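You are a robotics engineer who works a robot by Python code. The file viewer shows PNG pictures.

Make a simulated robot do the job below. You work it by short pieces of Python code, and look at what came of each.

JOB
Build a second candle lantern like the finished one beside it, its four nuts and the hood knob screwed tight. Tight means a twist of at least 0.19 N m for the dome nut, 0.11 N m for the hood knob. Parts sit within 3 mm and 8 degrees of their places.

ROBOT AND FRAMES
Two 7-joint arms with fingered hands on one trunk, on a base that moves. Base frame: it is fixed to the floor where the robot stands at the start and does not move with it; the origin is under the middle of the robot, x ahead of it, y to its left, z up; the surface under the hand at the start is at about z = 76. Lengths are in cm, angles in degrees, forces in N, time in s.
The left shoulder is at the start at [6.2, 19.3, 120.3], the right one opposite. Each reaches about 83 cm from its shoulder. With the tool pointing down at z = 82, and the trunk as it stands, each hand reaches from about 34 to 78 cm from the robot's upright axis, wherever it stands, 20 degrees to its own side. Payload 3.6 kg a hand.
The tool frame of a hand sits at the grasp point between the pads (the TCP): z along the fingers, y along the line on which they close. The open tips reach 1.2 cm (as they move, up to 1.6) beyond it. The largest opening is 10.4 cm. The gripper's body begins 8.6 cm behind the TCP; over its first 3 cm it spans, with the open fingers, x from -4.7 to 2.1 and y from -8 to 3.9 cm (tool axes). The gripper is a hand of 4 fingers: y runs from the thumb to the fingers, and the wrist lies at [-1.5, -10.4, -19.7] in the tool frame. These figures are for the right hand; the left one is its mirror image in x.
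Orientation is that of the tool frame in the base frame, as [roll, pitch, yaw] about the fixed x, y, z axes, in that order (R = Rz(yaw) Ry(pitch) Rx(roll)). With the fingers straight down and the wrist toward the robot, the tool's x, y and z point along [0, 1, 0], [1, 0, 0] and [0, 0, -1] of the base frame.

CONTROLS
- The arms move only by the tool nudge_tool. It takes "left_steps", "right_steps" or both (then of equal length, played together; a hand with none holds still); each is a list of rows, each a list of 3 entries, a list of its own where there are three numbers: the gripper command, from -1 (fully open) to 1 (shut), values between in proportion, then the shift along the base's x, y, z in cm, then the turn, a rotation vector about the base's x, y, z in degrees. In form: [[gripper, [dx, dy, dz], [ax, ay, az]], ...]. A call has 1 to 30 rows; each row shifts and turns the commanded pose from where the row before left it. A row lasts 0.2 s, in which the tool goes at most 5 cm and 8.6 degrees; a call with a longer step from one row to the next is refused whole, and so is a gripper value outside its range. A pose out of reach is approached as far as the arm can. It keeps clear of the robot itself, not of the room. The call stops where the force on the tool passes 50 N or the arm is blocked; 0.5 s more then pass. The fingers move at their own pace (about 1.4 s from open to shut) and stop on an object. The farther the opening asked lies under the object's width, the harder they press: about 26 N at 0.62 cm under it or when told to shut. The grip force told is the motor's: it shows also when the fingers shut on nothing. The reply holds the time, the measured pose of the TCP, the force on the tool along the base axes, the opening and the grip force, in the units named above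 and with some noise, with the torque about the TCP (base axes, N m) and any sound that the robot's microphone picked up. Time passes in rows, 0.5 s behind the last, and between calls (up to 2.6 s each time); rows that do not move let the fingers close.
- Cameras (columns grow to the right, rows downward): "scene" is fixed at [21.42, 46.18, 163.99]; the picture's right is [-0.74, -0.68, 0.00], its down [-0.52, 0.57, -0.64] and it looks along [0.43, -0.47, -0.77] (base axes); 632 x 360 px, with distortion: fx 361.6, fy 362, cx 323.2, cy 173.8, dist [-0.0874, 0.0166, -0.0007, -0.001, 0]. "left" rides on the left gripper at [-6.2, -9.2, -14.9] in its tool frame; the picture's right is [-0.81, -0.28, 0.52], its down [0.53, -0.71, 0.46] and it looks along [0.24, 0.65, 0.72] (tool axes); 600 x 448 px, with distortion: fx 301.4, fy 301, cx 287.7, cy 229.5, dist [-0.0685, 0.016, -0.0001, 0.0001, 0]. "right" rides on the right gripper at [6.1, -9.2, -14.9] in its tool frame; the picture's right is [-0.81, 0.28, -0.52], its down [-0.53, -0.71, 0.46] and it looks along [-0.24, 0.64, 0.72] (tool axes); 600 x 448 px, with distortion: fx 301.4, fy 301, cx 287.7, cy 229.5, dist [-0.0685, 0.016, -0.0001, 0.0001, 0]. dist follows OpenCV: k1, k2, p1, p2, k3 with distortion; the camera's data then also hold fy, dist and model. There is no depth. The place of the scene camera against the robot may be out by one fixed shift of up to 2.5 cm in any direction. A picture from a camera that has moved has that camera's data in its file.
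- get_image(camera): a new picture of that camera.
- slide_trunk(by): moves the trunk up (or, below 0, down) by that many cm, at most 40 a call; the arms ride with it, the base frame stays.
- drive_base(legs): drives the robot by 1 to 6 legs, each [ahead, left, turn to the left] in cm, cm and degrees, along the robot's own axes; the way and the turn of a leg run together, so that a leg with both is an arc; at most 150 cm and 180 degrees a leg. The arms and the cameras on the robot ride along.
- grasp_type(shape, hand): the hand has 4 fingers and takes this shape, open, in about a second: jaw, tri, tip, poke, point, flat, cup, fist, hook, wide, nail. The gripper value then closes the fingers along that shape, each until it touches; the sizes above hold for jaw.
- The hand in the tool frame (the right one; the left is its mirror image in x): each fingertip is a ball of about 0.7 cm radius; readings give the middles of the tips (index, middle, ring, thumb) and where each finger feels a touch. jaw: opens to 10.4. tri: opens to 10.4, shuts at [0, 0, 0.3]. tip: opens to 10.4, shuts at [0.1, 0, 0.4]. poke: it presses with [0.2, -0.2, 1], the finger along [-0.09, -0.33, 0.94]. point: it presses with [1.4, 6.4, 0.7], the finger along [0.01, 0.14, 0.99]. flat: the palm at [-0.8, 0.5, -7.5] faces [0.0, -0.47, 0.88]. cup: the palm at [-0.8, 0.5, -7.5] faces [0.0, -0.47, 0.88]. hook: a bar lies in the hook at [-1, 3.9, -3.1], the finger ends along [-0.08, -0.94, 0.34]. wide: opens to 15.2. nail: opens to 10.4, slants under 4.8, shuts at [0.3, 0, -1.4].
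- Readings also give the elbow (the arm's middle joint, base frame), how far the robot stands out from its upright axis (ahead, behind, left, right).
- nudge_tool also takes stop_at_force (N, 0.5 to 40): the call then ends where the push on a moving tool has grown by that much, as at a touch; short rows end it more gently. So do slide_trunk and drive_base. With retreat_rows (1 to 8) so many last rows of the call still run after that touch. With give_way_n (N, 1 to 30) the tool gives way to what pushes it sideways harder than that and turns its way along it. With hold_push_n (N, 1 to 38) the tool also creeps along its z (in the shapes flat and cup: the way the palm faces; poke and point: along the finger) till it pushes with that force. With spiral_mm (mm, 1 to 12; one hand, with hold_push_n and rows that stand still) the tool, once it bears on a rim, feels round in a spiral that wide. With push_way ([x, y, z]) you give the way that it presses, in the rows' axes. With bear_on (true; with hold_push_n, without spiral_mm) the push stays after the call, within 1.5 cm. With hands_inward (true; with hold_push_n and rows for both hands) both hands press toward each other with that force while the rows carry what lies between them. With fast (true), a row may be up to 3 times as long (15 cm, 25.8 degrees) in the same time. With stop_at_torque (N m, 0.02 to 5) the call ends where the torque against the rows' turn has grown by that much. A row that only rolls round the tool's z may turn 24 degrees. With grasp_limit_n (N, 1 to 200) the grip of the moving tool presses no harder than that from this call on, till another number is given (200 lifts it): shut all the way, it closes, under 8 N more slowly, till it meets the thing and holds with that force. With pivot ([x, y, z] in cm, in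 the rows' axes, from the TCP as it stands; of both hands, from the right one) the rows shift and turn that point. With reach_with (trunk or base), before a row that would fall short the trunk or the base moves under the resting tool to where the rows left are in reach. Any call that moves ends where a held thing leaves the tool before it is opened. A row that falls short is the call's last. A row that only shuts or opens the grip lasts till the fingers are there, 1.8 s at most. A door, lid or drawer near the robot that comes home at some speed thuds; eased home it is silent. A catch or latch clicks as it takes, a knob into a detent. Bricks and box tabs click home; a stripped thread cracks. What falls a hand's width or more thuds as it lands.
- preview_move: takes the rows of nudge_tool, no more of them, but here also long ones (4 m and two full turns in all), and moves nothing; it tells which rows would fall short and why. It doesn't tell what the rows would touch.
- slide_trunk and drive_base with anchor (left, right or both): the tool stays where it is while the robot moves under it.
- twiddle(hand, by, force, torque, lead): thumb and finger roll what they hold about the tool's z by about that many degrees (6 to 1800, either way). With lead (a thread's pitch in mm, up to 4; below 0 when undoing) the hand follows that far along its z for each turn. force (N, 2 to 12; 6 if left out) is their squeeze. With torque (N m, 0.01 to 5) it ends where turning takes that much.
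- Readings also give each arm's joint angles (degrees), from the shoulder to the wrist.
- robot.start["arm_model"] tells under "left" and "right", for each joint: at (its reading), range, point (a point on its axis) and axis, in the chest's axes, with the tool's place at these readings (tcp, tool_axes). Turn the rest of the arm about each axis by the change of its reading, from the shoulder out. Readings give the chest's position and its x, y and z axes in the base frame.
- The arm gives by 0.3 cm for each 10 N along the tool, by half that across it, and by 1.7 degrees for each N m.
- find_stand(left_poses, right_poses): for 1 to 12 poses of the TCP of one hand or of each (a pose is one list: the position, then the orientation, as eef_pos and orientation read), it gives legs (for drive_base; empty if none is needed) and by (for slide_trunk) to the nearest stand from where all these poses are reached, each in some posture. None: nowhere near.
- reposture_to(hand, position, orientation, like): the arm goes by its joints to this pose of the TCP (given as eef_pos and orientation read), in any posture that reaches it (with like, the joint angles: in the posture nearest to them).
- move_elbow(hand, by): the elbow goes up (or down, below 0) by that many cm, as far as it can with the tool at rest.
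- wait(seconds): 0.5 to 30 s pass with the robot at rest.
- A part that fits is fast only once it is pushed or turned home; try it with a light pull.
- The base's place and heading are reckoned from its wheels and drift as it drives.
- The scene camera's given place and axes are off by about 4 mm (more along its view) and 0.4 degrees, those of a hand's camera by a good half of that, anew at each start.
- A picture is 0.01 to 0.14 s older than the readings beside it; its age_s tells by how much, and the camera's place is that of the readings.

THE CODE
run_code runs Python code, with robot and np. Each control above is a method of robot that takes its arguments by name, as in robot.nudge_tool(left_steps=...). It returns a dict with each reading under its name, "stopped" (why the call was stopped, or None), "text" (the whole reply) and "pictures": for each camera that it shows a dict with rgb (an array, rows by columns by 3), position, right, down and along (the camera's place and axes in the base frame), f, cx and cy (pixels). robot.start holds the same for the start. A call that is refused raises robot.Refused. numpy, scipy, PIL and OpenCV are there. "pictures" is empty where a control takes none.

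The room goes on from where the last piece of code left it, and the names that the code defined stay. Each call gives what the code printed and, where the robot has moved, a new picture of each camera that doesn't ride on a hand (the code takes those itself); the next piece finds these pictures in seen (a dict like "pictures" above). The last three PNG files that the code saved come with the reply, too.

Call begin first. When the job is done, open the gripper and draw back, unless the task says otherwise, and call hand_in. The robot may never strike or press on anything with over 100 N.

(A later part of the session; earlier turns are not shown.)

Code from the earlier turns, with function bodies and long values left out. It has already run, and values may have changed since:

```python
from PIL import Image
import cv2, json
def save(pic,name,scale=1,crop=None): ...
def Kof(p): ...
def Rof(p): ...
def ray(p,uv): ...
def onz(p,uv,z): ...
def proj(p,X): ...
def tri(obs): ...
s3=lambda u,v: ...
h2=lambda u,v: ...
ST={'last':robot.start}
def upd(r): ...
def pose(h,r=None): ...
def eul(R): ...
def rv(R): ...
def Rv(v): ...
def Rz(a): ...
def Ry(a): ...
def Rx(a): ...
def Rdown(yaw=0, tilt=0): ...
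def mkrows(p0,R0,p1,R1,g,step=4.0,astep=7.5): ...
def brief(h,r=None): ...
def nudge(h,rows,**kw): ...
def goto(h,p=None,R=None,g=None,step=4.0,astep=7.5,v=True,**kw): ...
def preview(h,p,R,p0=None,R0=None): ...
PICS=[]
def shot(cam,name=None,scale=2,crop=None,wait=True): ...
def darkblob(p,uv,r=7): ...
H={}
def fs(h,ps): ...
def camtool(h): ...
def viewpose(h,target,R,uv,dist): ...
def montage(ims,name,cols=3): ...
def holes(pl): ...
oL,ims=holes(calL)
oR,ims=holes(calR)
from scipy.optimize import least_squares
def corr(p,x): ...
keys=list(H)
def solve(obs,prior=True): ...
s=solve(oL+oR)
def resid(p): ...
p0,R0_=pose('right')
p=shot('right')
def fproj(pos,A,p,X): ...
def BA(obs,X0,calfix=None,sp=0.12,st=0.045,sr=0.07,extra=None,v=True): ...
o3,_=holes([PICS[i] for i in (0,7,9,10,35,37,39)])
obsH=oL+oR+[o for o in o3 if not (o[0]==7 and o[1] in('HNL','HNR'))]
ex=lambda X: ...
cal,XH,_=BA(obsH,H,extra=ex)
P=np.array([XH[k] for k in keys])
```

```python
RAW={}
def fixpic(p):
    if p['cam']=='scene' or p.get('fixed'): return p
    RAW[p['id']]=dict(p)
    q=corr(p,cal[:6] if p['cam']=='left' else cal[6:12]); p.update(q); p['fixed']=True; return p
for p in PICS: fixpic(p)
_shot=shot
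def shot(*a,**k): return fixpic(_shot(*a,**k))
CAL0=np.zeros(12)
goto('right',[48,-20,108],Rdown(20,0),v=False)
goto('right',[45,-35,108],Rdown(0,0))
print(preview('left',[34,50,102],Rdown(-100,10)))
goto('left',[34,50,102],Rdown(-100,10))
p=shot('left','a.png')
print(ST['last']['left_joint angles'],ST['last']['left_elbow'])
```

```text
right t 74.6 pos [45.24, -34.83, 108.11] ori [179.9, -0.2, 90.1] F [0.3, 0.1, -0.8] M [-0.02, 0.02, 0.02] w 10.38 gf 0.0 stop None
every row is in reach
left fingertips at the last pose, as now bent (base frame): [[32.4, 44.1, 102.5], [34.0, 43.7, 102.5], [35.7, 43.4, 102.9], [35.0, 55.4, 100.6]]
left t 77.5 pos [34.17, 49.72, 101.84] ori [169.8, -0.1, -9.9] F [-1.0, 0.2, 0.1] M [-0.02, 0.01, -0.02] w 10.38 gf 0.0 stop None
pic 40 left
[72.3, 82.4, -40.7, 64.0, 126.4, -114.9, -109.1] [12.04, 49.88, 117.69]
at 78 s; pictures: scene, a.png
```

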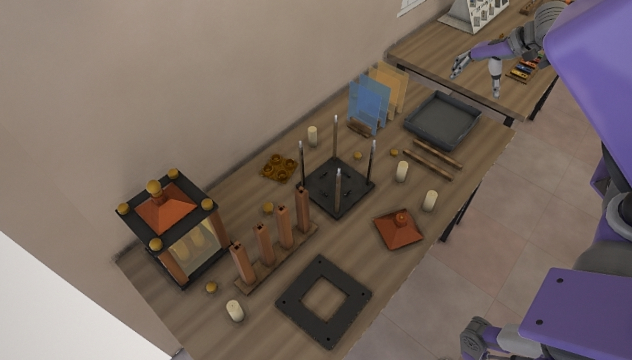

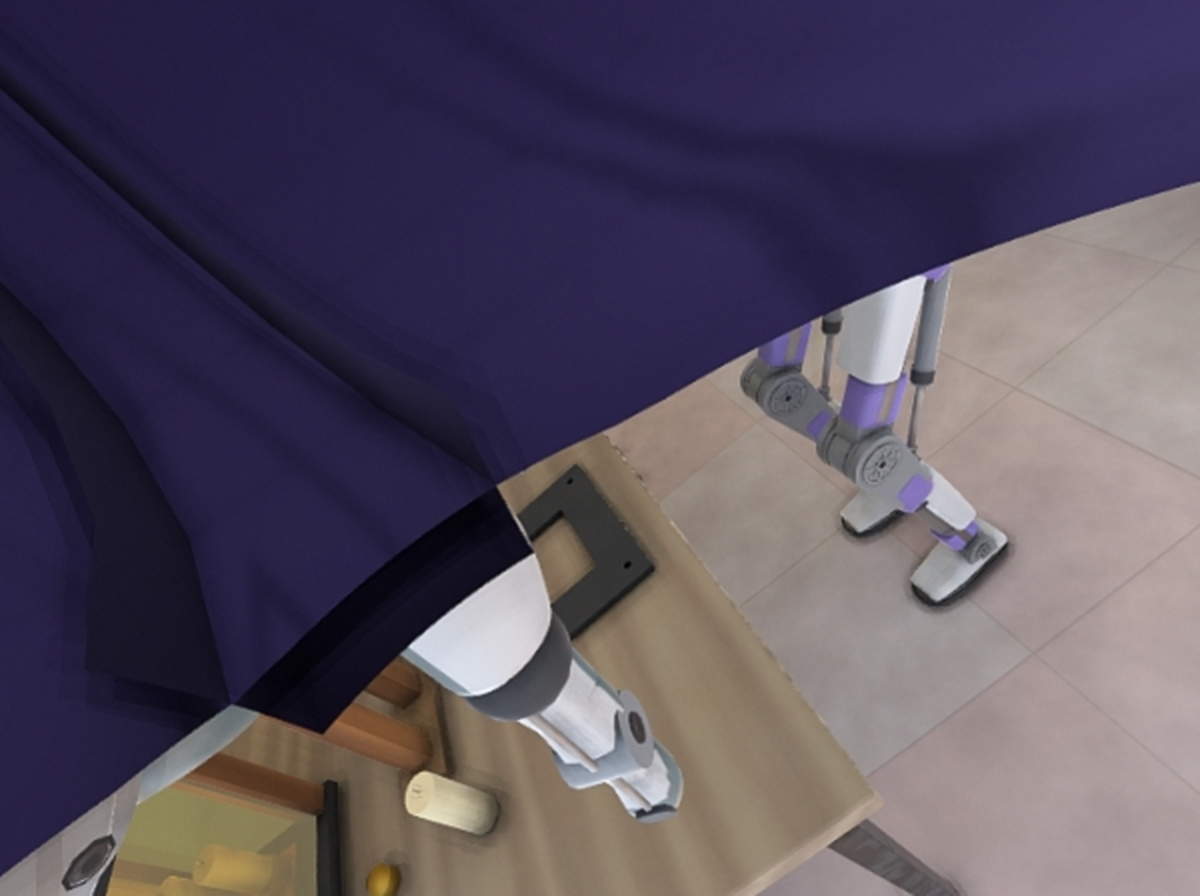

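```python
def ony(p,uv,y):
    o,d=ray(p,uv); return o+d*(y-o[1])/d[1]
p=PICS[40]
print('toe',onz(p,h2(915,595),2),onz(p,h2(845,525),2),'heel',onz(p,h2(1005,535),2))
for y in (10,13,16): print('knee front',ony(p,h2(820,440),y),'thigh',ony(p,h2(840,360),y),ony(p,h2(850,300),y))
print('edge',onz(p,h2(605,435),76),onz(p,h2(883,800),76))
print('edge R',onz(PICS[11],h2(0,822),76),onz(PICS[11],h2(200,890),76))
print('wall',onz(PICS[6],h2(570,430),76),onz(PICS[6],h2(1190,128),76))
goto('left',[42,42,108],Rdown(-10,0))
print(ST['last']['left_joint angles'],ST['last']['left_elbow'])
```

```text
toe [9.43 9.73 2.  ] [  8.77 -10.66   2.  ] heel [-9.38 10.95  2.  ]
knee front [12.45 10.   52.68] thigh [ 6.   10.   61.77] [ 2.27 10.   68.18]
knee front [13.46 13.   56.26] thigh [ 7.38 13.   64.82] [ 3.87 13.   70.86]
knee front [14.47 16.   59.84] thigh [ 8.77 16.   67.88] [ 5.46 16.   73.54]
edge [32.79 11.08 76.  ] [32.09 52.01 76.  ]
edge R [33.16 -8.56 76.  ] [ 33.48 -19.43  76.  ]
wall [92.44 21.01 76.  ] [ 93.55 -33.29  76.  ]
left t 81.0 pos [41.78, 41.9, 107.89] ori [-179.9, 0.1, 79.6] F [1.1, 0.1, 0.2] M [-0.03, 0.0, 0.05] w 10.38 gf 0.1 stop None
[42.9, 120.9, -28.3, 114.9, 116.4, -35.3, -2.9] [3.95, 46.85, 135.82]
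at 81 s; pictures: scene
```

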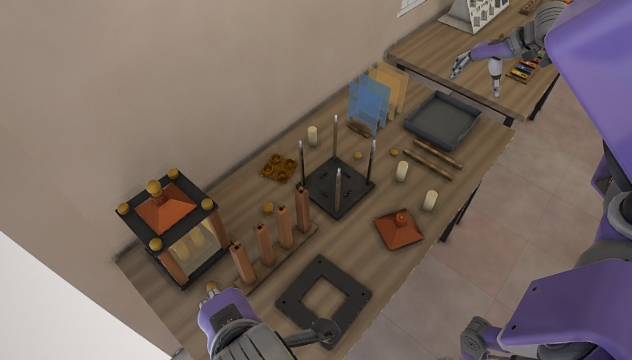

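```python
r=upd(robot.grasp_type(shape='tip',hand='left')); print(r['left_fingertips'],r['left_gripper_width'])
goto('left',[52,14,108],Rdown(0,0),g=0.3); print(ST['last']['left_fingertips'])
Rr=Rdown(60,35)
pr=viewpose('right',[46,14,118],Rr,(190,170),42); print(pr,preview('right',pr,Rr))
```

```text
[[-0.01, 5.77, 0.17], [0.82, -0.34, -4.21], [2.45, -0.68, -5.22], [-0.04, -5.93, 0.2]] 9.75
left t 84.2 pos [51.82, 13.86, 108.03] ori [180.0, -0.1, 90.3] F [-0.4, -1.1, 0.1] M [-0.03, 0.01, -0.02] w 3.57 gf 0.1 stop None
[[0.06, 2.53, 0.33], [0.93, -0.37, -4.68], [2.49, -0.66, -5.53], [0.07, -2.8, 0.26]]
[ 43.31 -12.56 121.25] every row is in reach
right fingertips at the last pose, as now bent (base frame): [[45.3, -7.9, 124.2], [46.9, -8.6, 124.2], [48.1, -9.6, 124.5], [41.0, -16.6, 117.6]]
at 84 s; pictures: scene
```

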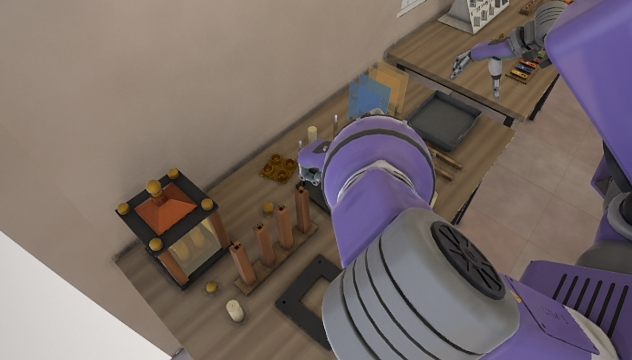

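```python
goto('right',pr+[3,-3,0],Rr)
def overlay(p,segs=(),pts=(),scale=2,crop=None,name=None,labels=None,col=(0,255,0)):
    x0,y0,x1,y1=crop or (0,0,p['rgb'].shape[1],p['rgb'].shape[0])
    im=np.array(Image.fromarray(p['rgb']).crop((x0,y0,x1,y1)).resize((int((x1-x0)*scale),int((y1-y0)*scale)),Image.BICUBIC))
    T=lambda uv:((uv-[x0,y0])+.5)*scale-.5
    for s_ in segs:
        s_=np.array(s_,float)
        X=np.concatenate([np.linspace(s_[i],s_[i+1],8) for i in range(len(s_)-1)])
        if ((X-p['position'])@np.array(p['along'])).min()<1: continue
        cv2.polylines(im,[np.round(T(proj(p,X))*16).astype(np.int32)],False,col,1,cv2.LINE_AA,4)
    for j,X in enumerate(pts):
        if (np.array(X)-p['position'])@np.array(p['along'])<1: continue
        uv=T(proj(p,X)[0]); c=tuple(np.round(uv*16).astype(int).tolist())
        cv2.circle(im,c,40,(255,0,0),1,cv2.LINE_AA,4)
        if labels: cv2.putText(im,str(labels[j]),(int(uv[0])+5,int(uv[1])-5),0,0.45,(255,0,0),1,cv2.LINE_AA)
    if name: Image.fromarray(im).save(name)
    return im
p=shot('right')
tp,tR=pose('left'); W=lambda x:tp+tR@np.array(x,float)
segs=[[W([0,y,0]),W([0,y,-25])] for y in range(-15,6,5)]+[[W([0,-15,z]),W([0,5,z])] for z in range(-25,1,5)]
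overlay(p,segs,[W(t) for t in ST['last']['left_fingertips']]+[W([-6.1,-9.2,-14.9]),W([1.5,-10.4,-19.7])],name='a.png')
```

```text
right t 86.7 pos [46.61, -15.63, 121.21] ori [145.4, 0.1, 149.7] F [0.6, 0.7, -0.4] M [-0.01, 0.01, 0.02] w 10.38 gf 0.0 stop None
pic 41 right
at 87 s; pictures: scene, a.png
```

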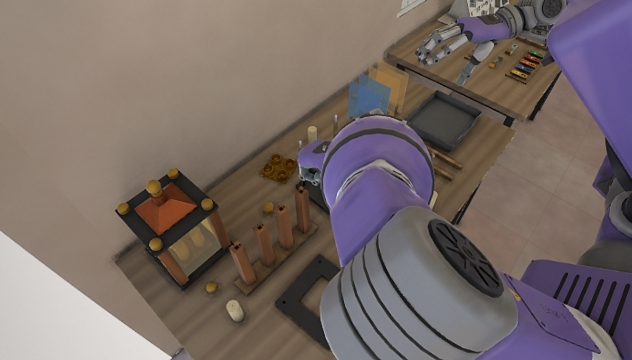

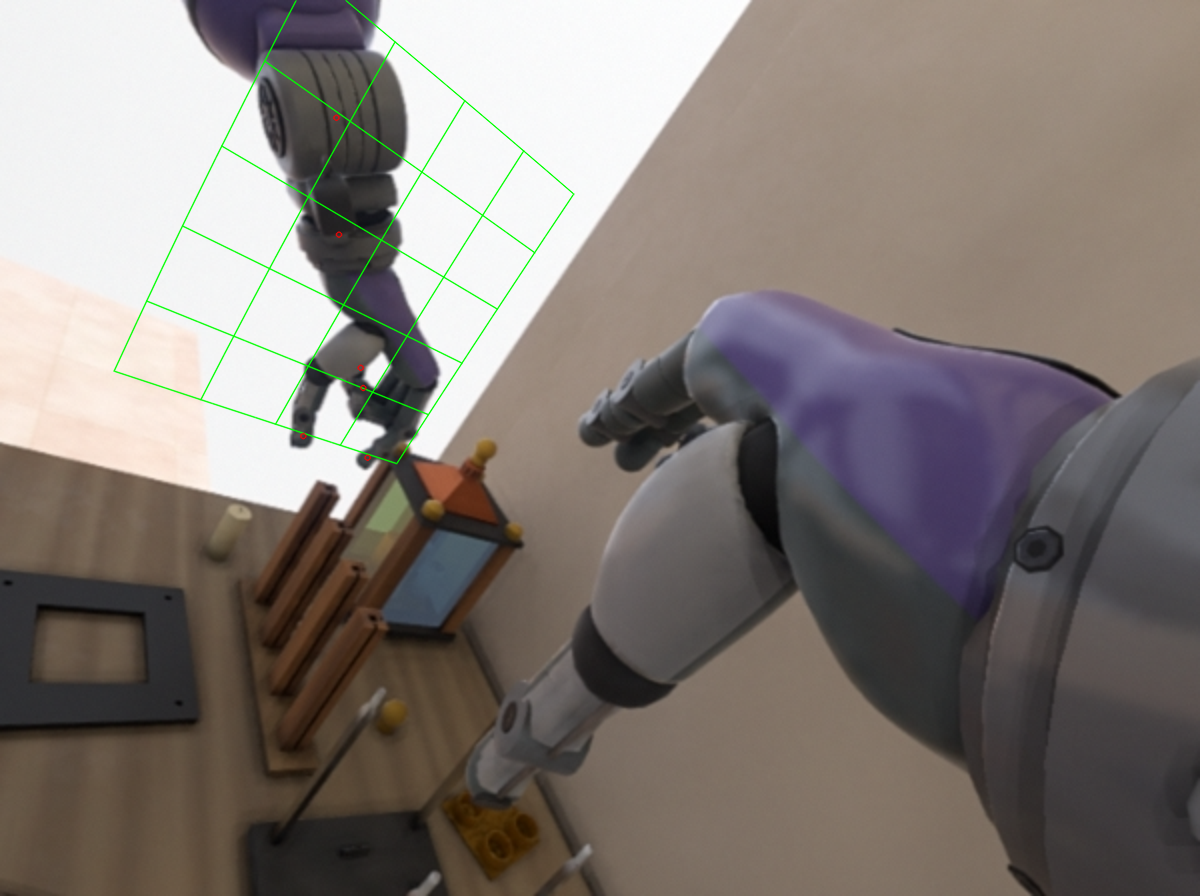

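```python
goto('left',[58,8,108],Rdown(-85,0))
p=shot('right')
tp,tR=pose('left'); W=lambda x:tp+tR@np.array(x,float)
segs=[[W([x,-9,0]),W([x,-9,-25])] for x in range(-10,11,5)]+[[W([-10,-9,z]),W([10,-9,z])] for z in range(-25,1,5)]
overlay(p,segs,[W(t) for t in ST['last']['left_fingertips']]+[W([-6.1,-9.2,-14.9]),W([1.5,-10.4,-19.7])],name='a.png',scale=3.5,crop=(30,0,330,280))
```

```text
left t 90.3 pos [57.87, 8.43, 107.96] ori [179.9, -0.1, 7.4] F [0.2, 0.0, -1.6] M [-0.06, -0.01, 0.01] w 3.57 gf 0.2 stop None
  ERR 0.45 2.4
pic 42 right
at 91 s; pictures: scene, a.png
```

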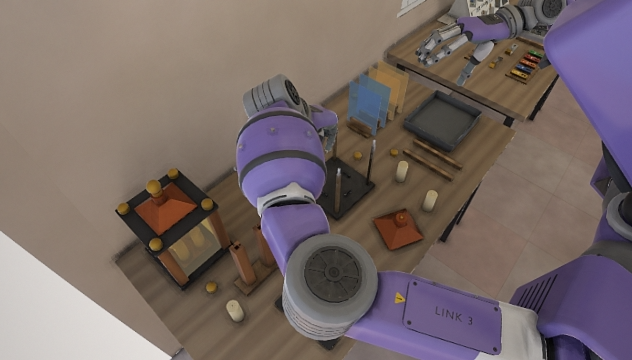

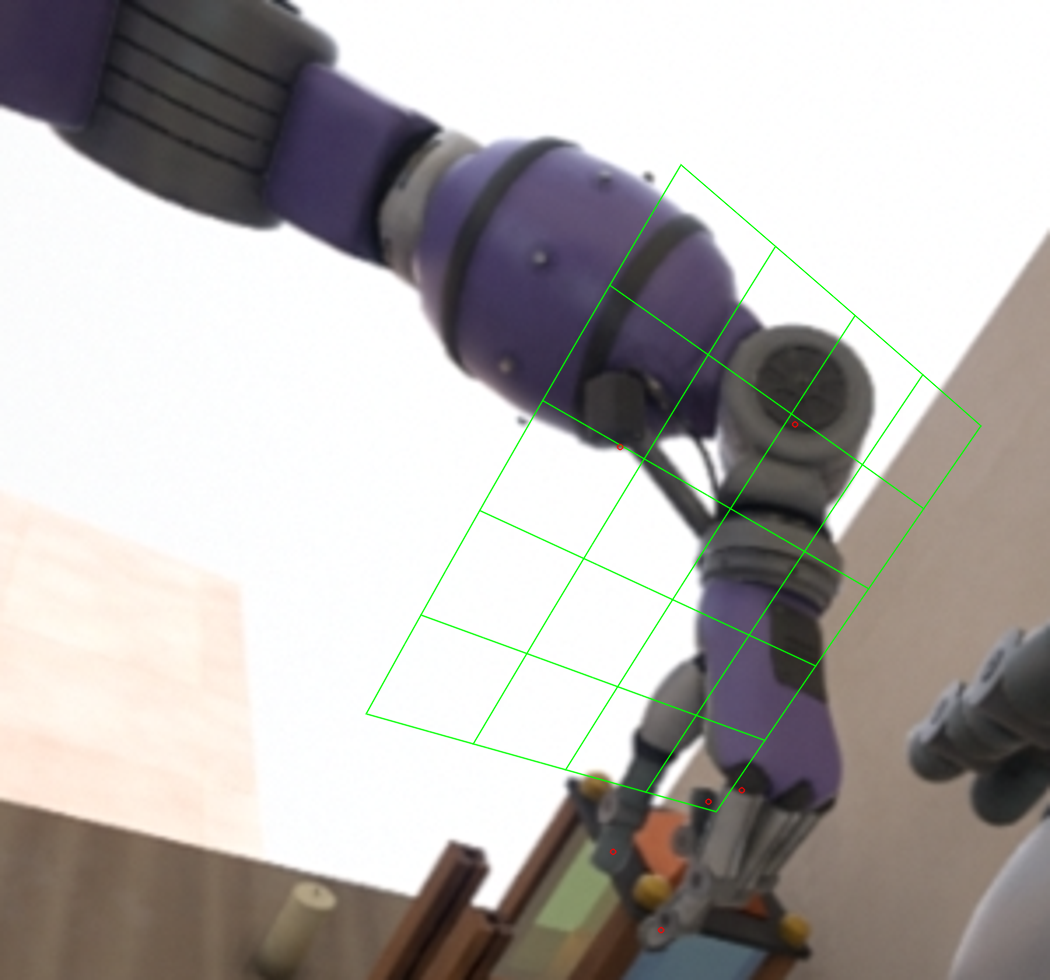

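```python
goto('left',[50,28,110],Rdown(-10,0),v=False)
goto('right',[48,-30,110],Rdown(10,0),v=False)
def T2(name,d,pr=True):
    X,e=tri([(PICS[i],h2(*uv)) for i,uv in d.items()])
    if pr: print(name,X,e)
    return X
M={}
M['rNL']=T2('rNL',{0:(948,72),6:(991,795),7:(737,483),8:(545,368),9:(728,93),11:(128,172)})
M['rFL']=T2('rFL',{0:(817,8),6:(852,462),7:(624,284),8:(446,303),9:(616,114),11:(305,67),12:(102,223)})
M['rFR']=T2('rFR',{7:(846,132),8:(562,169),9:(719,10),11:(496,209),12:(361,397),13:(33,159)})
M['rNR']=T2('rNR',{7:(1035,313),8:(690,195),11:(381,345),12:(167,655)})
M['n1']=T2('n1',{0:(544,478),2:(855,629),3:(880,690),4:(655,666),5:(641,663),6:(455,747)})
M['n2']=T2('n2',{0:(1124,90),1:(209,262),7:(989,302),9:(867,149),11:(462,440),12:(393,569),13:(162,451)})
M['n3']=T2('n3',{1:(252,388),8:(867,221),9:(995,82),11:(517,570),12:(445,720),13:(187,621)})
M['n4']=T2('n4',{1:(531,293),13:(551,444)})
M['knob']=T2('knob',{0:(732,280),2:(1111,383),4:(998,587),5:(951,815),6:(692,584),7:(576,478),11:(140,157)})
M['c1']=T2('c1',{2:(920,734),3:(958,825),6:(424,888),7:(364,796),10:(346,667)})
M['c2']=T2('c2',{1:(268,89),6:(1028,294),7:(800,178),11:(500,262),12:(440,355),13:(245,229)})
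M['c3']=T2('c3',{1:(68,342),8:(892,250),11:(422,589),12:(301,806)})
M['c4']=T2('c4',{8:(1050,339),11:(257,757),10:(899,58)})
M['stud']=T2('stud',{7:(1095,744),8:(902,484),9:(1076,184),10:(827,151),11:(71,618)})
for k,d in dict(h1={7:(951,640),8:(804,499),9:(961,274),10:(764,257)},h2={7:(1160,639),8:(937,426),11:(135,522),12:(6,710)},h3={8:(1042,547),10:(959,180),11:(221,654),12:(103,851)},h4={7:(974,827),8:(882,625),9:(1064,343),10:(857,273),11:(38,769)}).items(): M[k]=T2(k,d)
for k,d in dict(ho1={6:(738,422),2:(1074,278),7:(604,343),3:(1149,286)},ho2={6:(821,353),12:(340,259),13:(183,152),1:(186,57),11:(399,200)},ho3={6:(902,425),7:(735,314),11:(381,262),12:(308,349),13:(126,227),1:(147,100)},ho4={6:(807,498),7:(665,389),12:(188,313),1:(27,50)}).items(): M[k]=T2(k,d)
for k,d in dict(p1far={1:(470,111),13:(453,316),8:(639,41)},p1near={1:(400,172),13:(320,465),8:(740,30)},p1nb={1:(343,329),13:(305,531),8:(792,190),7:(1122,199),12:(522,622)},p2far={1:(527,152),13:(521,370)},p2nb={1:(398,362),13:(364,572),8:(821,153)},p3far={1:(579,193),13:(579,427)},p3nb={1:(450,394),13:(420,609),8:(849,116)},p4nb={1:(499,425),13:(475,646),8:(878,80)}).items(): M[k]=T2(k,d)
```

```text
rNL [58.62  1.12 96.  ] [0.03 0.07 0.03 0.04 0.19 0.2 ]
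rFL [72.3   0.64 95.97] [0.05 0.06 0.08 0.16 0.26 0.16 0.26]
rFR [ 71.97 -12.99  95.91] [0.02 0.05 0.15 0.18 0.12 0.15]
rNR [ 58.32 -12.46  95.97] [0.05 0.13 0.07 0.1 ]
n1 [67.26 38.66 76.75] [0.07 0.12 0.1  0.12 0.08 0.13]
n2 [ 68.33 -20.16  76.43] [0.11 0.15 0.07 0.18 0.21 0.22 0.19]
n3 [ 60.35 -29.28  76.47] [0.17 0.09 0.18 0.1  0.18 0.18]
n4 [ 88.84 -43.33  76.37] [0.03 0.03]
knob [73.67 13.47 78.37] [0.03 0.17 0.04 0.09 0.04 0.1  0.04]
c1 [57.26 38.63 82.74] [0.03 0.16 0.28 0.23 0.07]
c2 [ 82.95 -14.58  82.77] [0.08 0.2  0.18 0.29 0.23 0.22]
c3 [ 52.87 -21.85  82.92] [0.05 0.16 0.09 0.03]
c4 [ 40.56 -18.18  82.8 ] [0.15 0.1  0.19]
stud [42.76 -6.43 82.69] [0.08 0.08 0.07 0.12 0.04]
h1 [49.78 -4.3  76.52] [0.08 0.07 0.08 0.05]
h2 [46.98 -8.31 85.42] [2.85 4.75 1.97 5.38]
h3 [ 40.76 -12.95  71.63] [4.69 3.94 4.8  2.67]
h4 [39.98 -2.07 74.55] [2.73 2.43 1.68 1.77 7.48]
ho1 [86.1   5.99 76.06] [0.12 0.29 0.18 0.11]
ho2 [89.26 -2.53 75.61] [0.18 0.12 0.24 0.06 0.26]
ho3 [80.42 -5.32 75.99] [0.14 0.21 0.27 0.15 0.36 0.17]
ho4 [77.69  3.29 75.94] [0.1  0.02 0.16 0.06]
p1far [ 81.5  -31.16  93.18] [0.12 0.11 0.11]
p1near [ 69.39 -31.27  93.4 ] [0.12 0.11 0.05]
p1nb [ 69.67 -31.38  76.62] [0.21 0.21 0.01 0.16 0.07]
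p2far [ 81.56 -36.36  93.32] [0.06 0.06]
p2nb [ 69.76 -36.64  76.68] [0.25 0.26 0.17]
p3far [ 80.85 -41.4   93.57] [0.03 0.03]
p3nb [ 69.85 -41.78  76.73] [0.22 0.2  0.16]
p4nb [ 69.84 -46.97  76.77] [0.28 0.23 0.21]
at 95 s; pictures: scene
```

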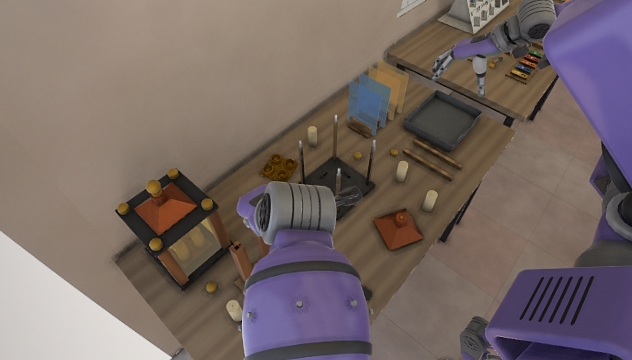

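```python
r=upd(robot.drive_base(legs=[[20,0,0]],stop_at_force=15))
print(r['text'])
```

```text
time_s: 99.8
left_eef_pos: [70.16, 28.18, 110.07]
left_orientation: [-179.8, 0.4, 79.8]
left_contact_force: [0.8, -0.2, -0.4]
left_moment: [0.03, -0.01, 0.01]
left_gripper_width: 3.57
left_finger_force: 0.0
left_shape: tip
left_fingertips: [[0.06, 2.53, 0.33], [0.93, -0.37, -4.68], [2.49, -0.66, -5.53], [0.07, -2.8, 0.26]]
left_joint angles: [-31.4, 107.5, 68.9, 114.8, 83.8, -64.6, 34.6]
left_elbow: [36.93, 48.35, 126.27]
right_eef_pos: [67.63, -29.84, 109.79]
right_orientation: [179.9, -0.2, 100.1]
right_contact_force: [0.8, 0.0, -0.6]
right_moment: [0.0, 0.01, 0.02]
right_gripper_width: 10.38
right_finger_force: 0.0
right_shape: jaw
right_fingertips: [[0.66, 5.79, 0.25], [-1.06, 5.94, 0.41], [-2.69, 5.99, 0.07], [-0.05, -5.92, 0.13]]
right_joint angles: [143.4, 79.0, -103.5, 118.7, 82.8, -67.8, 32.1]
right_elbow: [34.23, -49.04, 123.86]
trunk travel left (down, up): [-43.5, 10.1]
robot x, y, heading: [20.16, -0.14, -0.1]
stands out: [55.5, 26.0, 55.2, 56.1]
chest position: [24.52, 0.24, 121.17]
chest axes: [[0.9065, -0.0019, -0.4223], [0.0021, 1.0, 0.0], [0.4223, -0.0009, 0.9065]]
at 100 s; pictures: scene
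```

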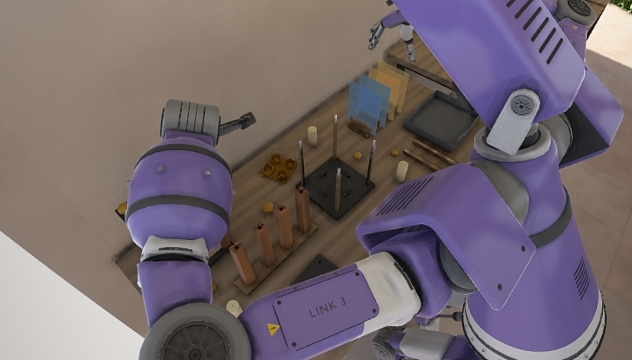

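```python
HC=np.array([83.35,0.35,76.5]); BC=np.array([65.3,-5.92,77])
def J(h): print('  J',ST['last'][h+'_joint angles'],'elbow',ST['last'][h+'_elbow'])
for yaw in (-72,-45,0,18):
    print(yaw,preview('left',[83.35,0.35,78],Rdown(yaw,0)).split('\n')[0][:250])
R=Rdown(-45,-10); p=viewpose('left',HC,R,(400,260),40); print(p)
goto('left',[72,18,110],R,v=False)
goto('left',[p[0],p[1],max(p[2],102)],R); J('left')
pa=shot('left','a.png')
R=Rdown(-70,-10); p=viewpose('left',BC,R,(430,230),42); print(p)
goto('left',[p[0],p[1],max(p[2],103)],R); J('left')
pb=shot('left','b.png')
```

```text
-72 left hand would fall short: row 1 (row 1: joint 1, 2 at its end (1 is at the shoulder); short by 13.1 cm and 18.0 degrees; another posture of the arm reaches the last pose; with reach_with the robot looks for a place from which the rows are in reach)
-45 left hand would fall short: row 1 (row 1: joint 1, 2 at its end (1 is at the shoulder); short by 12.4 cm and 10.0 degrees; another posture of the arm reaches the last pose; with reach_with the robot looks for a place from which the rows are in reach)
0 left hand would fall short: row 1 (row 1: joint 1, 2 at its end (1 is at the shoulder); short by 14.7 cm and 3.0 degrees; another posture of the arm reaches the last pose; with reach_with the robot looks for a place from which the rows are in reach)
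18 left hand would fall short: row 1 (row 1: joint 1, 2 at its end (1 is at the shoulder); short by 16.3 cm and 10.0 degrees; another posture of the arm reaches the last pose; with reach_with the robot looks for a place from which the rows are in reach)
[84.68  7.98 98.81]
left t 102.8 pos [80.7, 10.9, 104.36] ori [-169.8, 0.0, 45.2] F [-0.1, 0.0, -0.6] M [-0.03, 0.01, 0.0] w 3.57 gf 0.1 stop None
  ERR 5.47 0.3
  J [-58.3, 146.8, 88.4, 75.2, 96.3, -66.7, -2.9] elbow [53.56, 34.2, 123.7]
pic 43 left
[ 73.9    3.86 100.5 ]
left t 104.2 pos [77.3, 7.73, 103.74] ori [-169.9, -0.3, 33.0] F [0.4, -0.2, 0.2] M [0.0, -0.02, 0.01] w 3.57 gf 0.2 stop None
  ERR 5.21 13.0
  J [-57.3, 146.6, 86.7, 82.6, 99.9, -65.0, -8.7] elbow [53.7, 33.93, 123.9]
pic 44 left
at 105 s; pictures: scene, a.png, b.png
```

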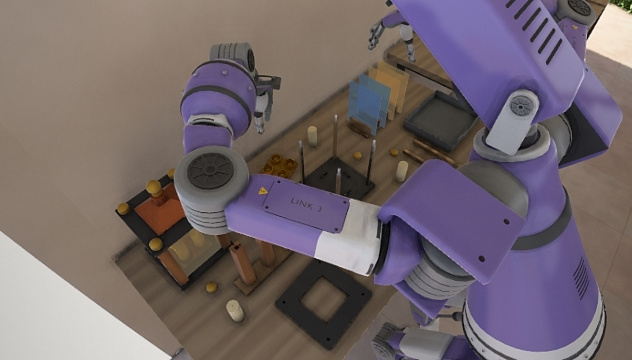

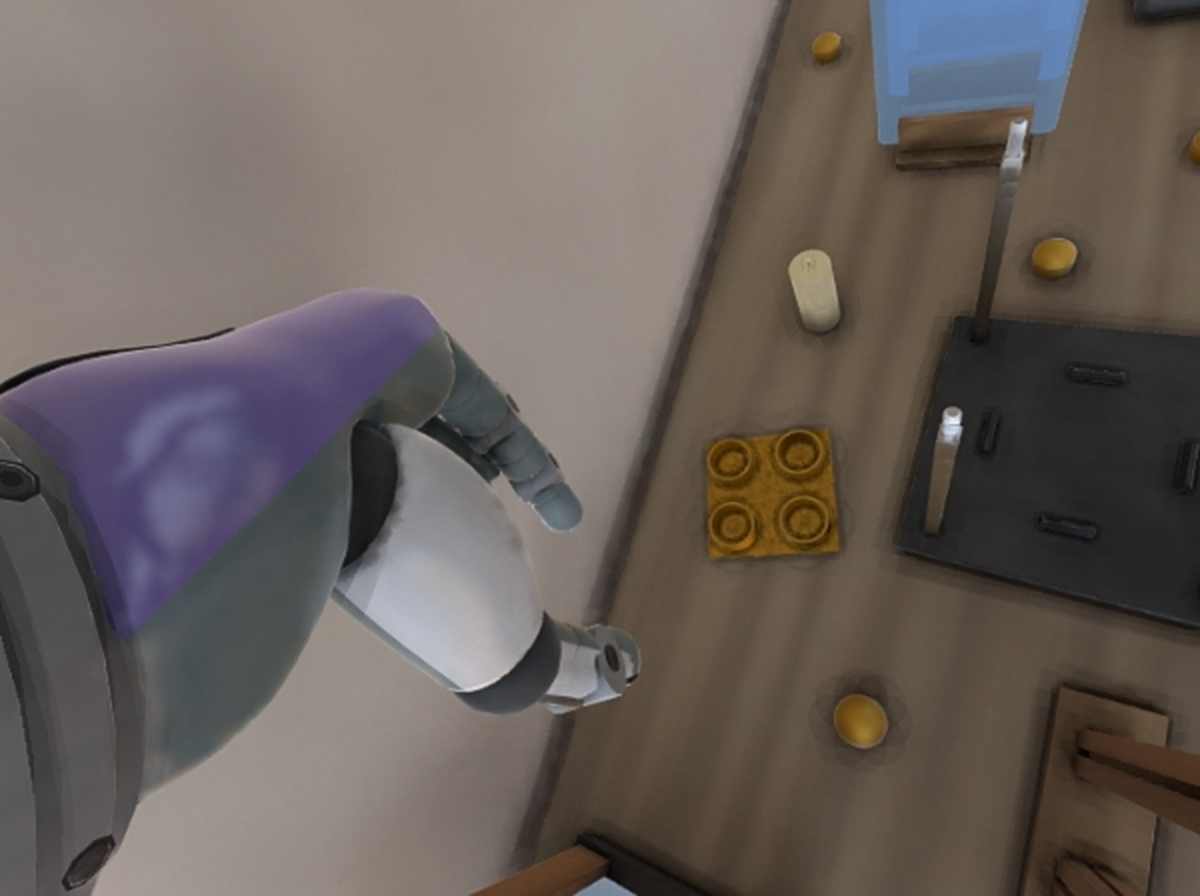

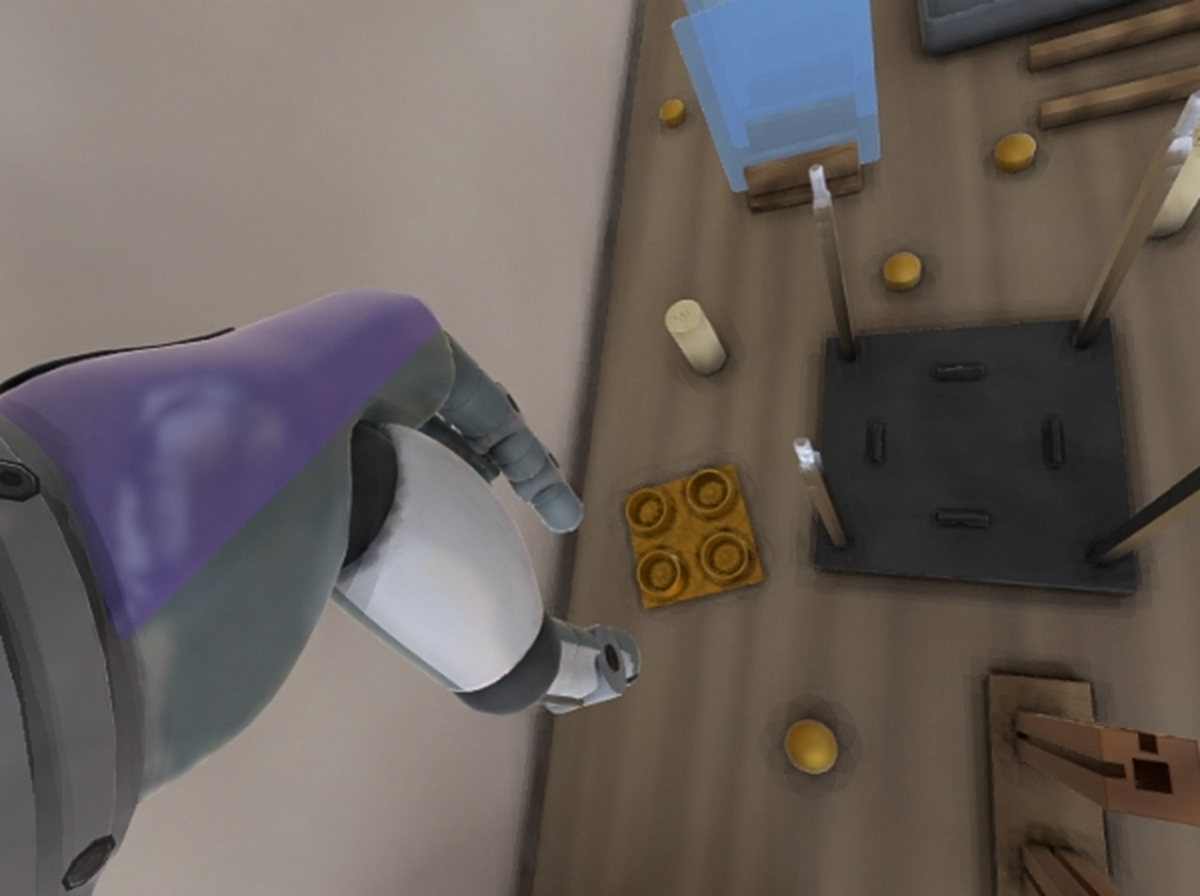

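```python
AM=robot.start['arm_model']
def chest(r=None):
    r=r or ST['last']; return np.array(r['chest position'],float),np.array(r['chest axes'],float).T
def FK(h,q,ch=None):
    m=AM[h]; cp,cR=ch or chest()
    R=np.eye(3);t=np.zeros(3);pts=[];axs=[]
    for i in range(7):
        a=np.array(m['axis'][i]);a=a/np.linalg.norm(a);pt=np.array(m['point'][i])
        pts.append(cp+cR@(R@pt+t));axs.append(cR@R@a)
        Q=Rv(a*(q[i]-m['at'][i]))
        t=t+R@(pt-Q@pt);R=R@Q
    return cp+cR@(R@np.array(m['tcp'])+t), cR@R@np.array(m['tool_axes']).T, np.array(pts),np.array(axs)
def IK(h,p,R,q0,ch=None,w=0.02,elbz=None):
    rg=np.array(AM[h]['range']); lo,hi=rg[:,0]+2,rg[:,1]-2
    def f(q):
        a,B,pts,_=FK(h,q,ch)
        r=np.r_[(a-p)*3,rv(B@R.T),(q-q0)*w]
        if elbz is not None: r=np.r_[r,(pts[3][2]-elbz)*0.3]
        return r
    s=least_squares(f,np.clip(q0,lo+.1,hi-.1),bounds=(lo,hi))
    a,B,pts,_=FK(h,s.x,ch)
    return s.x,np.linalg.norm(a-p),np.linalg.norm(rv(B@R.T)),pts[3]
for h in ('left','right'):
    a,B,pts,_=FK(h,ST['last'][h+'_joint angles']); print(a,pose(h)[0],rv(B@pose(h)[1].T),pts[3],ST['last'][h+'_elbow'],pts[5])
qn=np.array([70,45,-30,90,70,-60,0.])
for yaw in (-90,-72,-45,0,18):
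    for P_ in ([83.35,0.35,78],[65.3,-5.9,78.5],[65.3,-5.9,102]):
        print(yaw,P_,*IK('left',np.array(P_),Rdown(yaw,0),qn,w=0.005))
```

```text
[ 77.31   7.69 103.84] [ 77.33   7.72 103.76] [ 0.01 -0.   -0.04] [ 53.74  34.07 123.85] [53.7, 33.93, 123.9] [ 74.79  14.24 125.09]
[ 67.67 -29.88 109.88] [ 67.65 -29.84 109.78] [ 0.    0.   -0.03] [ 34.12 -49.22 124.09] [34.15, -49.34, 123.92] [ 57.63 -33.26 129.58]
-90 [83.35, 0.35, 78] [ 89.15  -4.67 -37.83  11.19  71.84 -65.09 -91.39] 1.4185847390949096 4.568307792424279 [ 55.12  15.   108.89]
-90 [65.3, -5.9, 78.5] [ 66.63  17.36 -59.93  84.09  67.27 -64.85 -42.1 ] 0.00035747201720940297 0.0016675352737482497 [47.64 26.25 98.47]
-90 [65.3, -5.9, 102] [ 87.95  17.91 -51.69  99.74  79.8  -86.08 -20.25] 0.00015175619952595505 0.001303131470134167 [ 54.17  26.75 108.1 ]
-72 [83.35, 0.35, 78] [ 87.54  -4.15 -37.55  13.69  69.43 -58.64 -74.49] 0.03292789471413716 0.10166507833215474 [ 54.82  15.3  108.08]
-72 [65.3, -5.9, 78.5] [ 63.3   19.99 -60.71  92.36  52.79 -60.04 -17.35] 0.0001737092129691351 0.0006378021219091433 [46.1  27.62 97.52]
-72 [65.3, -5.9, 102] [ 86.92  20.03 -53.01 107.81  68.69 -84.19   1.17] 0.0001888837075202832 0.001157214712705416 [ 53.67  27.83 107.69]
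-45 [83.35, 0.35, 78] [ 75.88   8.95 -52.14  51.66  53.16 -49.99 -18.05] 0.0009490242994131921 0.002019741557332983 [ 51.58  21.92 102.03]
-45 [65.3, -5.9, 78.5] [ 55.04  17.43 -57.01 100.42  25.5  -65.86  15.4 ] 0.00037255587379118356 0.0026893926999736672 [42.9  26.37 94.72]
-45 [65.3, -5.9, 102] [ 84.48  17.39 -53.63 115.99  49.25 -93.32  30.95] 0.0004406223538404756 0.0023887138393872175 [ 53.41  26.42 106.33]
0 [83.35, 0.35, 78] [ 70.88   4.28 -52.27  60.81  10.67 -63.33  47.02] 0.0006059751278145995 0.0036387983671015934 [49.95 19.37 99.82]
0 [65.3, -5.9, 78.5] [ 50.72   6.72 -59.33  99.47  -6.4  -87.98  59.68] 0.000561513091227859 0.0042266671625765095 [41.16 20.52 92.8 ]
0 [65.3, -5.9, 102] [  96.07   10.86  -69.44  115.01   38.89 -113.     82.53] 0.0010623114148911473 0.005445118238908599 [ 56.08  22.52 111.17]
18 [83.35, 0.35, 78] [ 73.68  -0.14 -55.99  55.14   4.66 -71.53  67.3 ] 0.0007578909163802421 0.004255733265379908 [ 50.75  16.85 100.95]
18 [65.3, -5.9, 78.5] [ 53.09   1.94 -62.07  94.06 -10.88 -98.3   76.38] 0.0005800432665206633 0.004343460712824981 [42.17 17.84 93.39]
18 [65.3, -5.9, 102] [ 110.49    8.2   -83.22  109.52   52.87 -113.    109.54] 0.001200348284558515 0.006410528463327324 [ 57.51  20.91 118.19]
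at 105 s; pictures: none, as the robot has not moved
```

```python
def circ(c,r,n=24,R=np.eye(3)):
    a=np.linspace(0,2*np.pi,n+1); return np.array(c)+np.c_[r*np.cos(a),r*np.sin(a),0*a]@R.T
def sq(c,a,yaw=0,b=None,R=None):
    b=a if b is None else b; R=Rz(yaw) if R is None else R
    return np.array(c)+np.array([[a,b,0],[-a,b,0],[-a,-b,0],[a,-b,0],[a,b,0]])@R.T
def cropat(p,X,half):
    u,v=proj(p,X)[0]; u=int(u);v=int(v); return (u-half,v-half,u+half,v+half)
def views(ids,X,half,segs=(),pts=(),name='a.png',size=440,cols=3,labels=None,grid=False):
    ims=[]
    for i in ids:
        p=PICS[i] if isinstance(i,(int,np.integer)) else i
        c=cropat(p,X,half); sc=size/(2*half)
        im=overlay(p,segs,pts,scale=sc,crop=c,labels=labels)
        if grid:
            st=10 if half>15 else 5
            for u in range((c[0]//st+1)*st,c[2],st):
                x=int((u-c[0]+.5)*sc); cv2.line(im,(x,0),(x,6),(255,255,255),1); cv2.putText(im,str(u),(x-10,16),0,0.33,(255,255,0),1,cv2.LINE_AA)
            for v in range((c[1]//st+1)*st,c[3],st):
                y=int((v-c[1]+.5)*sc); cv2.line(im,(0,y),(6,y),(255,255,255),1); cv2.putText(im,str(v),(7,y+3),0,0.33,(255,255,0),1,cv2.LINE_AA)
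        cv2.putText(im,'#%d'%p['id'],(size-55,size-8),0,0.5,(255,255,255),1,cv2.LINE_AA)
        ims.append(im)
    montage(ims,name,min(cols,len(ims)))
def holder_model(c,yaw,a=4.5,d=2.45,ro=1.75,h=1.3,t=0.2):
    c=np.array(c,float); s=[sq(c+[0,0,t],a,yaw)]
    for i in (-1,1):
        for j in (-1,1): s.append(circ(c+Rz(yaw)@[i*d,j*d,h],ro))
    return s
views([2,6,11,12,13,43],[83.35,0.35,76.3],45,holder_model([83.35,0.35,75.9],18))
for uv in [(706,445),(829,427),(839,551),(710,558)]: print(onz(PICS[43],h2(*uv),76.1))
for uv in [(625,493),(735,464),(763,582),(643,608)]: print(onz(PICS[44],h2(*uv),76.1))
print(T2('FL',{43:(952,415),44:(801,445)}),T2('FR',{43:(1018,124),44:(816,171)}))
```

```text
[88.86 -2.08 76.1 ]
[80.07 -5.13 76.1 ]
[77.36  3.7  76.1 ]
[85.97  6.54 76.1 ]
[88.69 -2.63 76.1 ]
[79.85 -4.99 76.1 ]
[77.3   3.76 76.1 ]
[86.05  6.38 76.1 ]
FL [72.18  0.74 95.43] [0.01 0.01]
FR [ 71.78 -13.4   95.25] [0.02 0.02]
[72.18  0.74 95.43] [ 71.78 -13.4   95.25]
at 105 s; pictures: a.png
```

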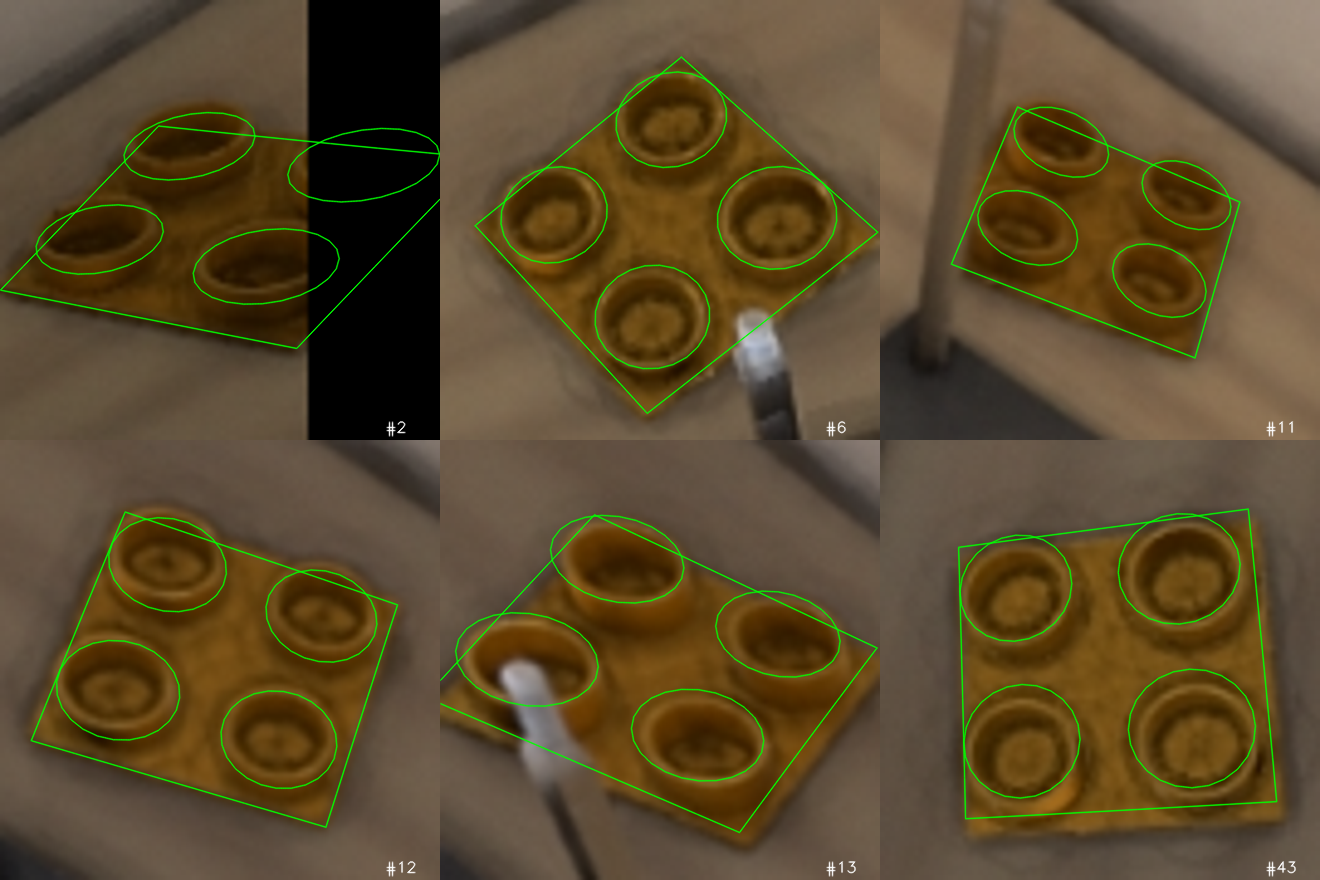

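```python
def intool(p,h):
    tp,tR=p['other'][h]; q=dict(p); A=Rof(p)@tR
    q['position']=tR.T@(p['position']-tp); q['right'],q['down'],q['along']=A; return q
A41,A42=intool(PICS[41],'left'),intool(PICS[42],'left')
c42=lambda u,v:((u+.5)/3.5-.5+30,(v+.5)/3.5-.5)
print('cam',tri([(A41,h2(335,205)),(A42,c42(616,407))]))
print('cuff',tri([(A41,h2(351,243)),(A42,c42(771,563))]))
print('strut low',tri([(A41,h2(352,240)),(A42,c42(706,530))]))
im1=overlay(A41,[],[],scale=6,crop=(115,40,235,190)); im2=overlay(A42,[],[],scale=6,crop=(180,80,300,230))
montage([im1,im2],'a.png',2)
def base_model(c,yaw,a=8.15,rib=4.9):
    c=np.array(c,float);R=Rz(yaw); s=[sq(c,a,yaw)]
    for k in range(4):
        Q=Rz(yaw+90*k); s.append(sq(c+Q@[rib,0,0.4],0.2,yaw+90*k,1.3))
        p=c+Q@[6.8,6.8,0]; s.append(sq(p,0.4,yaw)); s.append([p,[p[0],p[1],96]])
    return s
views([6,7,11,12],[65.3,-5.92,77],100,base_model([65.3,-5.92,77],-1.6),name='b.png',size=640,cols=2)
```

```text
cam (array([ -6.6 , -10.19, -16.15]), array([0.04, 0.04]))
cuff (array([  1.32,  -6.12, -13.9 ]), array([0.26, 0.26]))
strut low (array([ -1.79,  -7.09, -14.11]), array([0.21, 0.21]))
at 105 s; pictures: a.png, b.png
```

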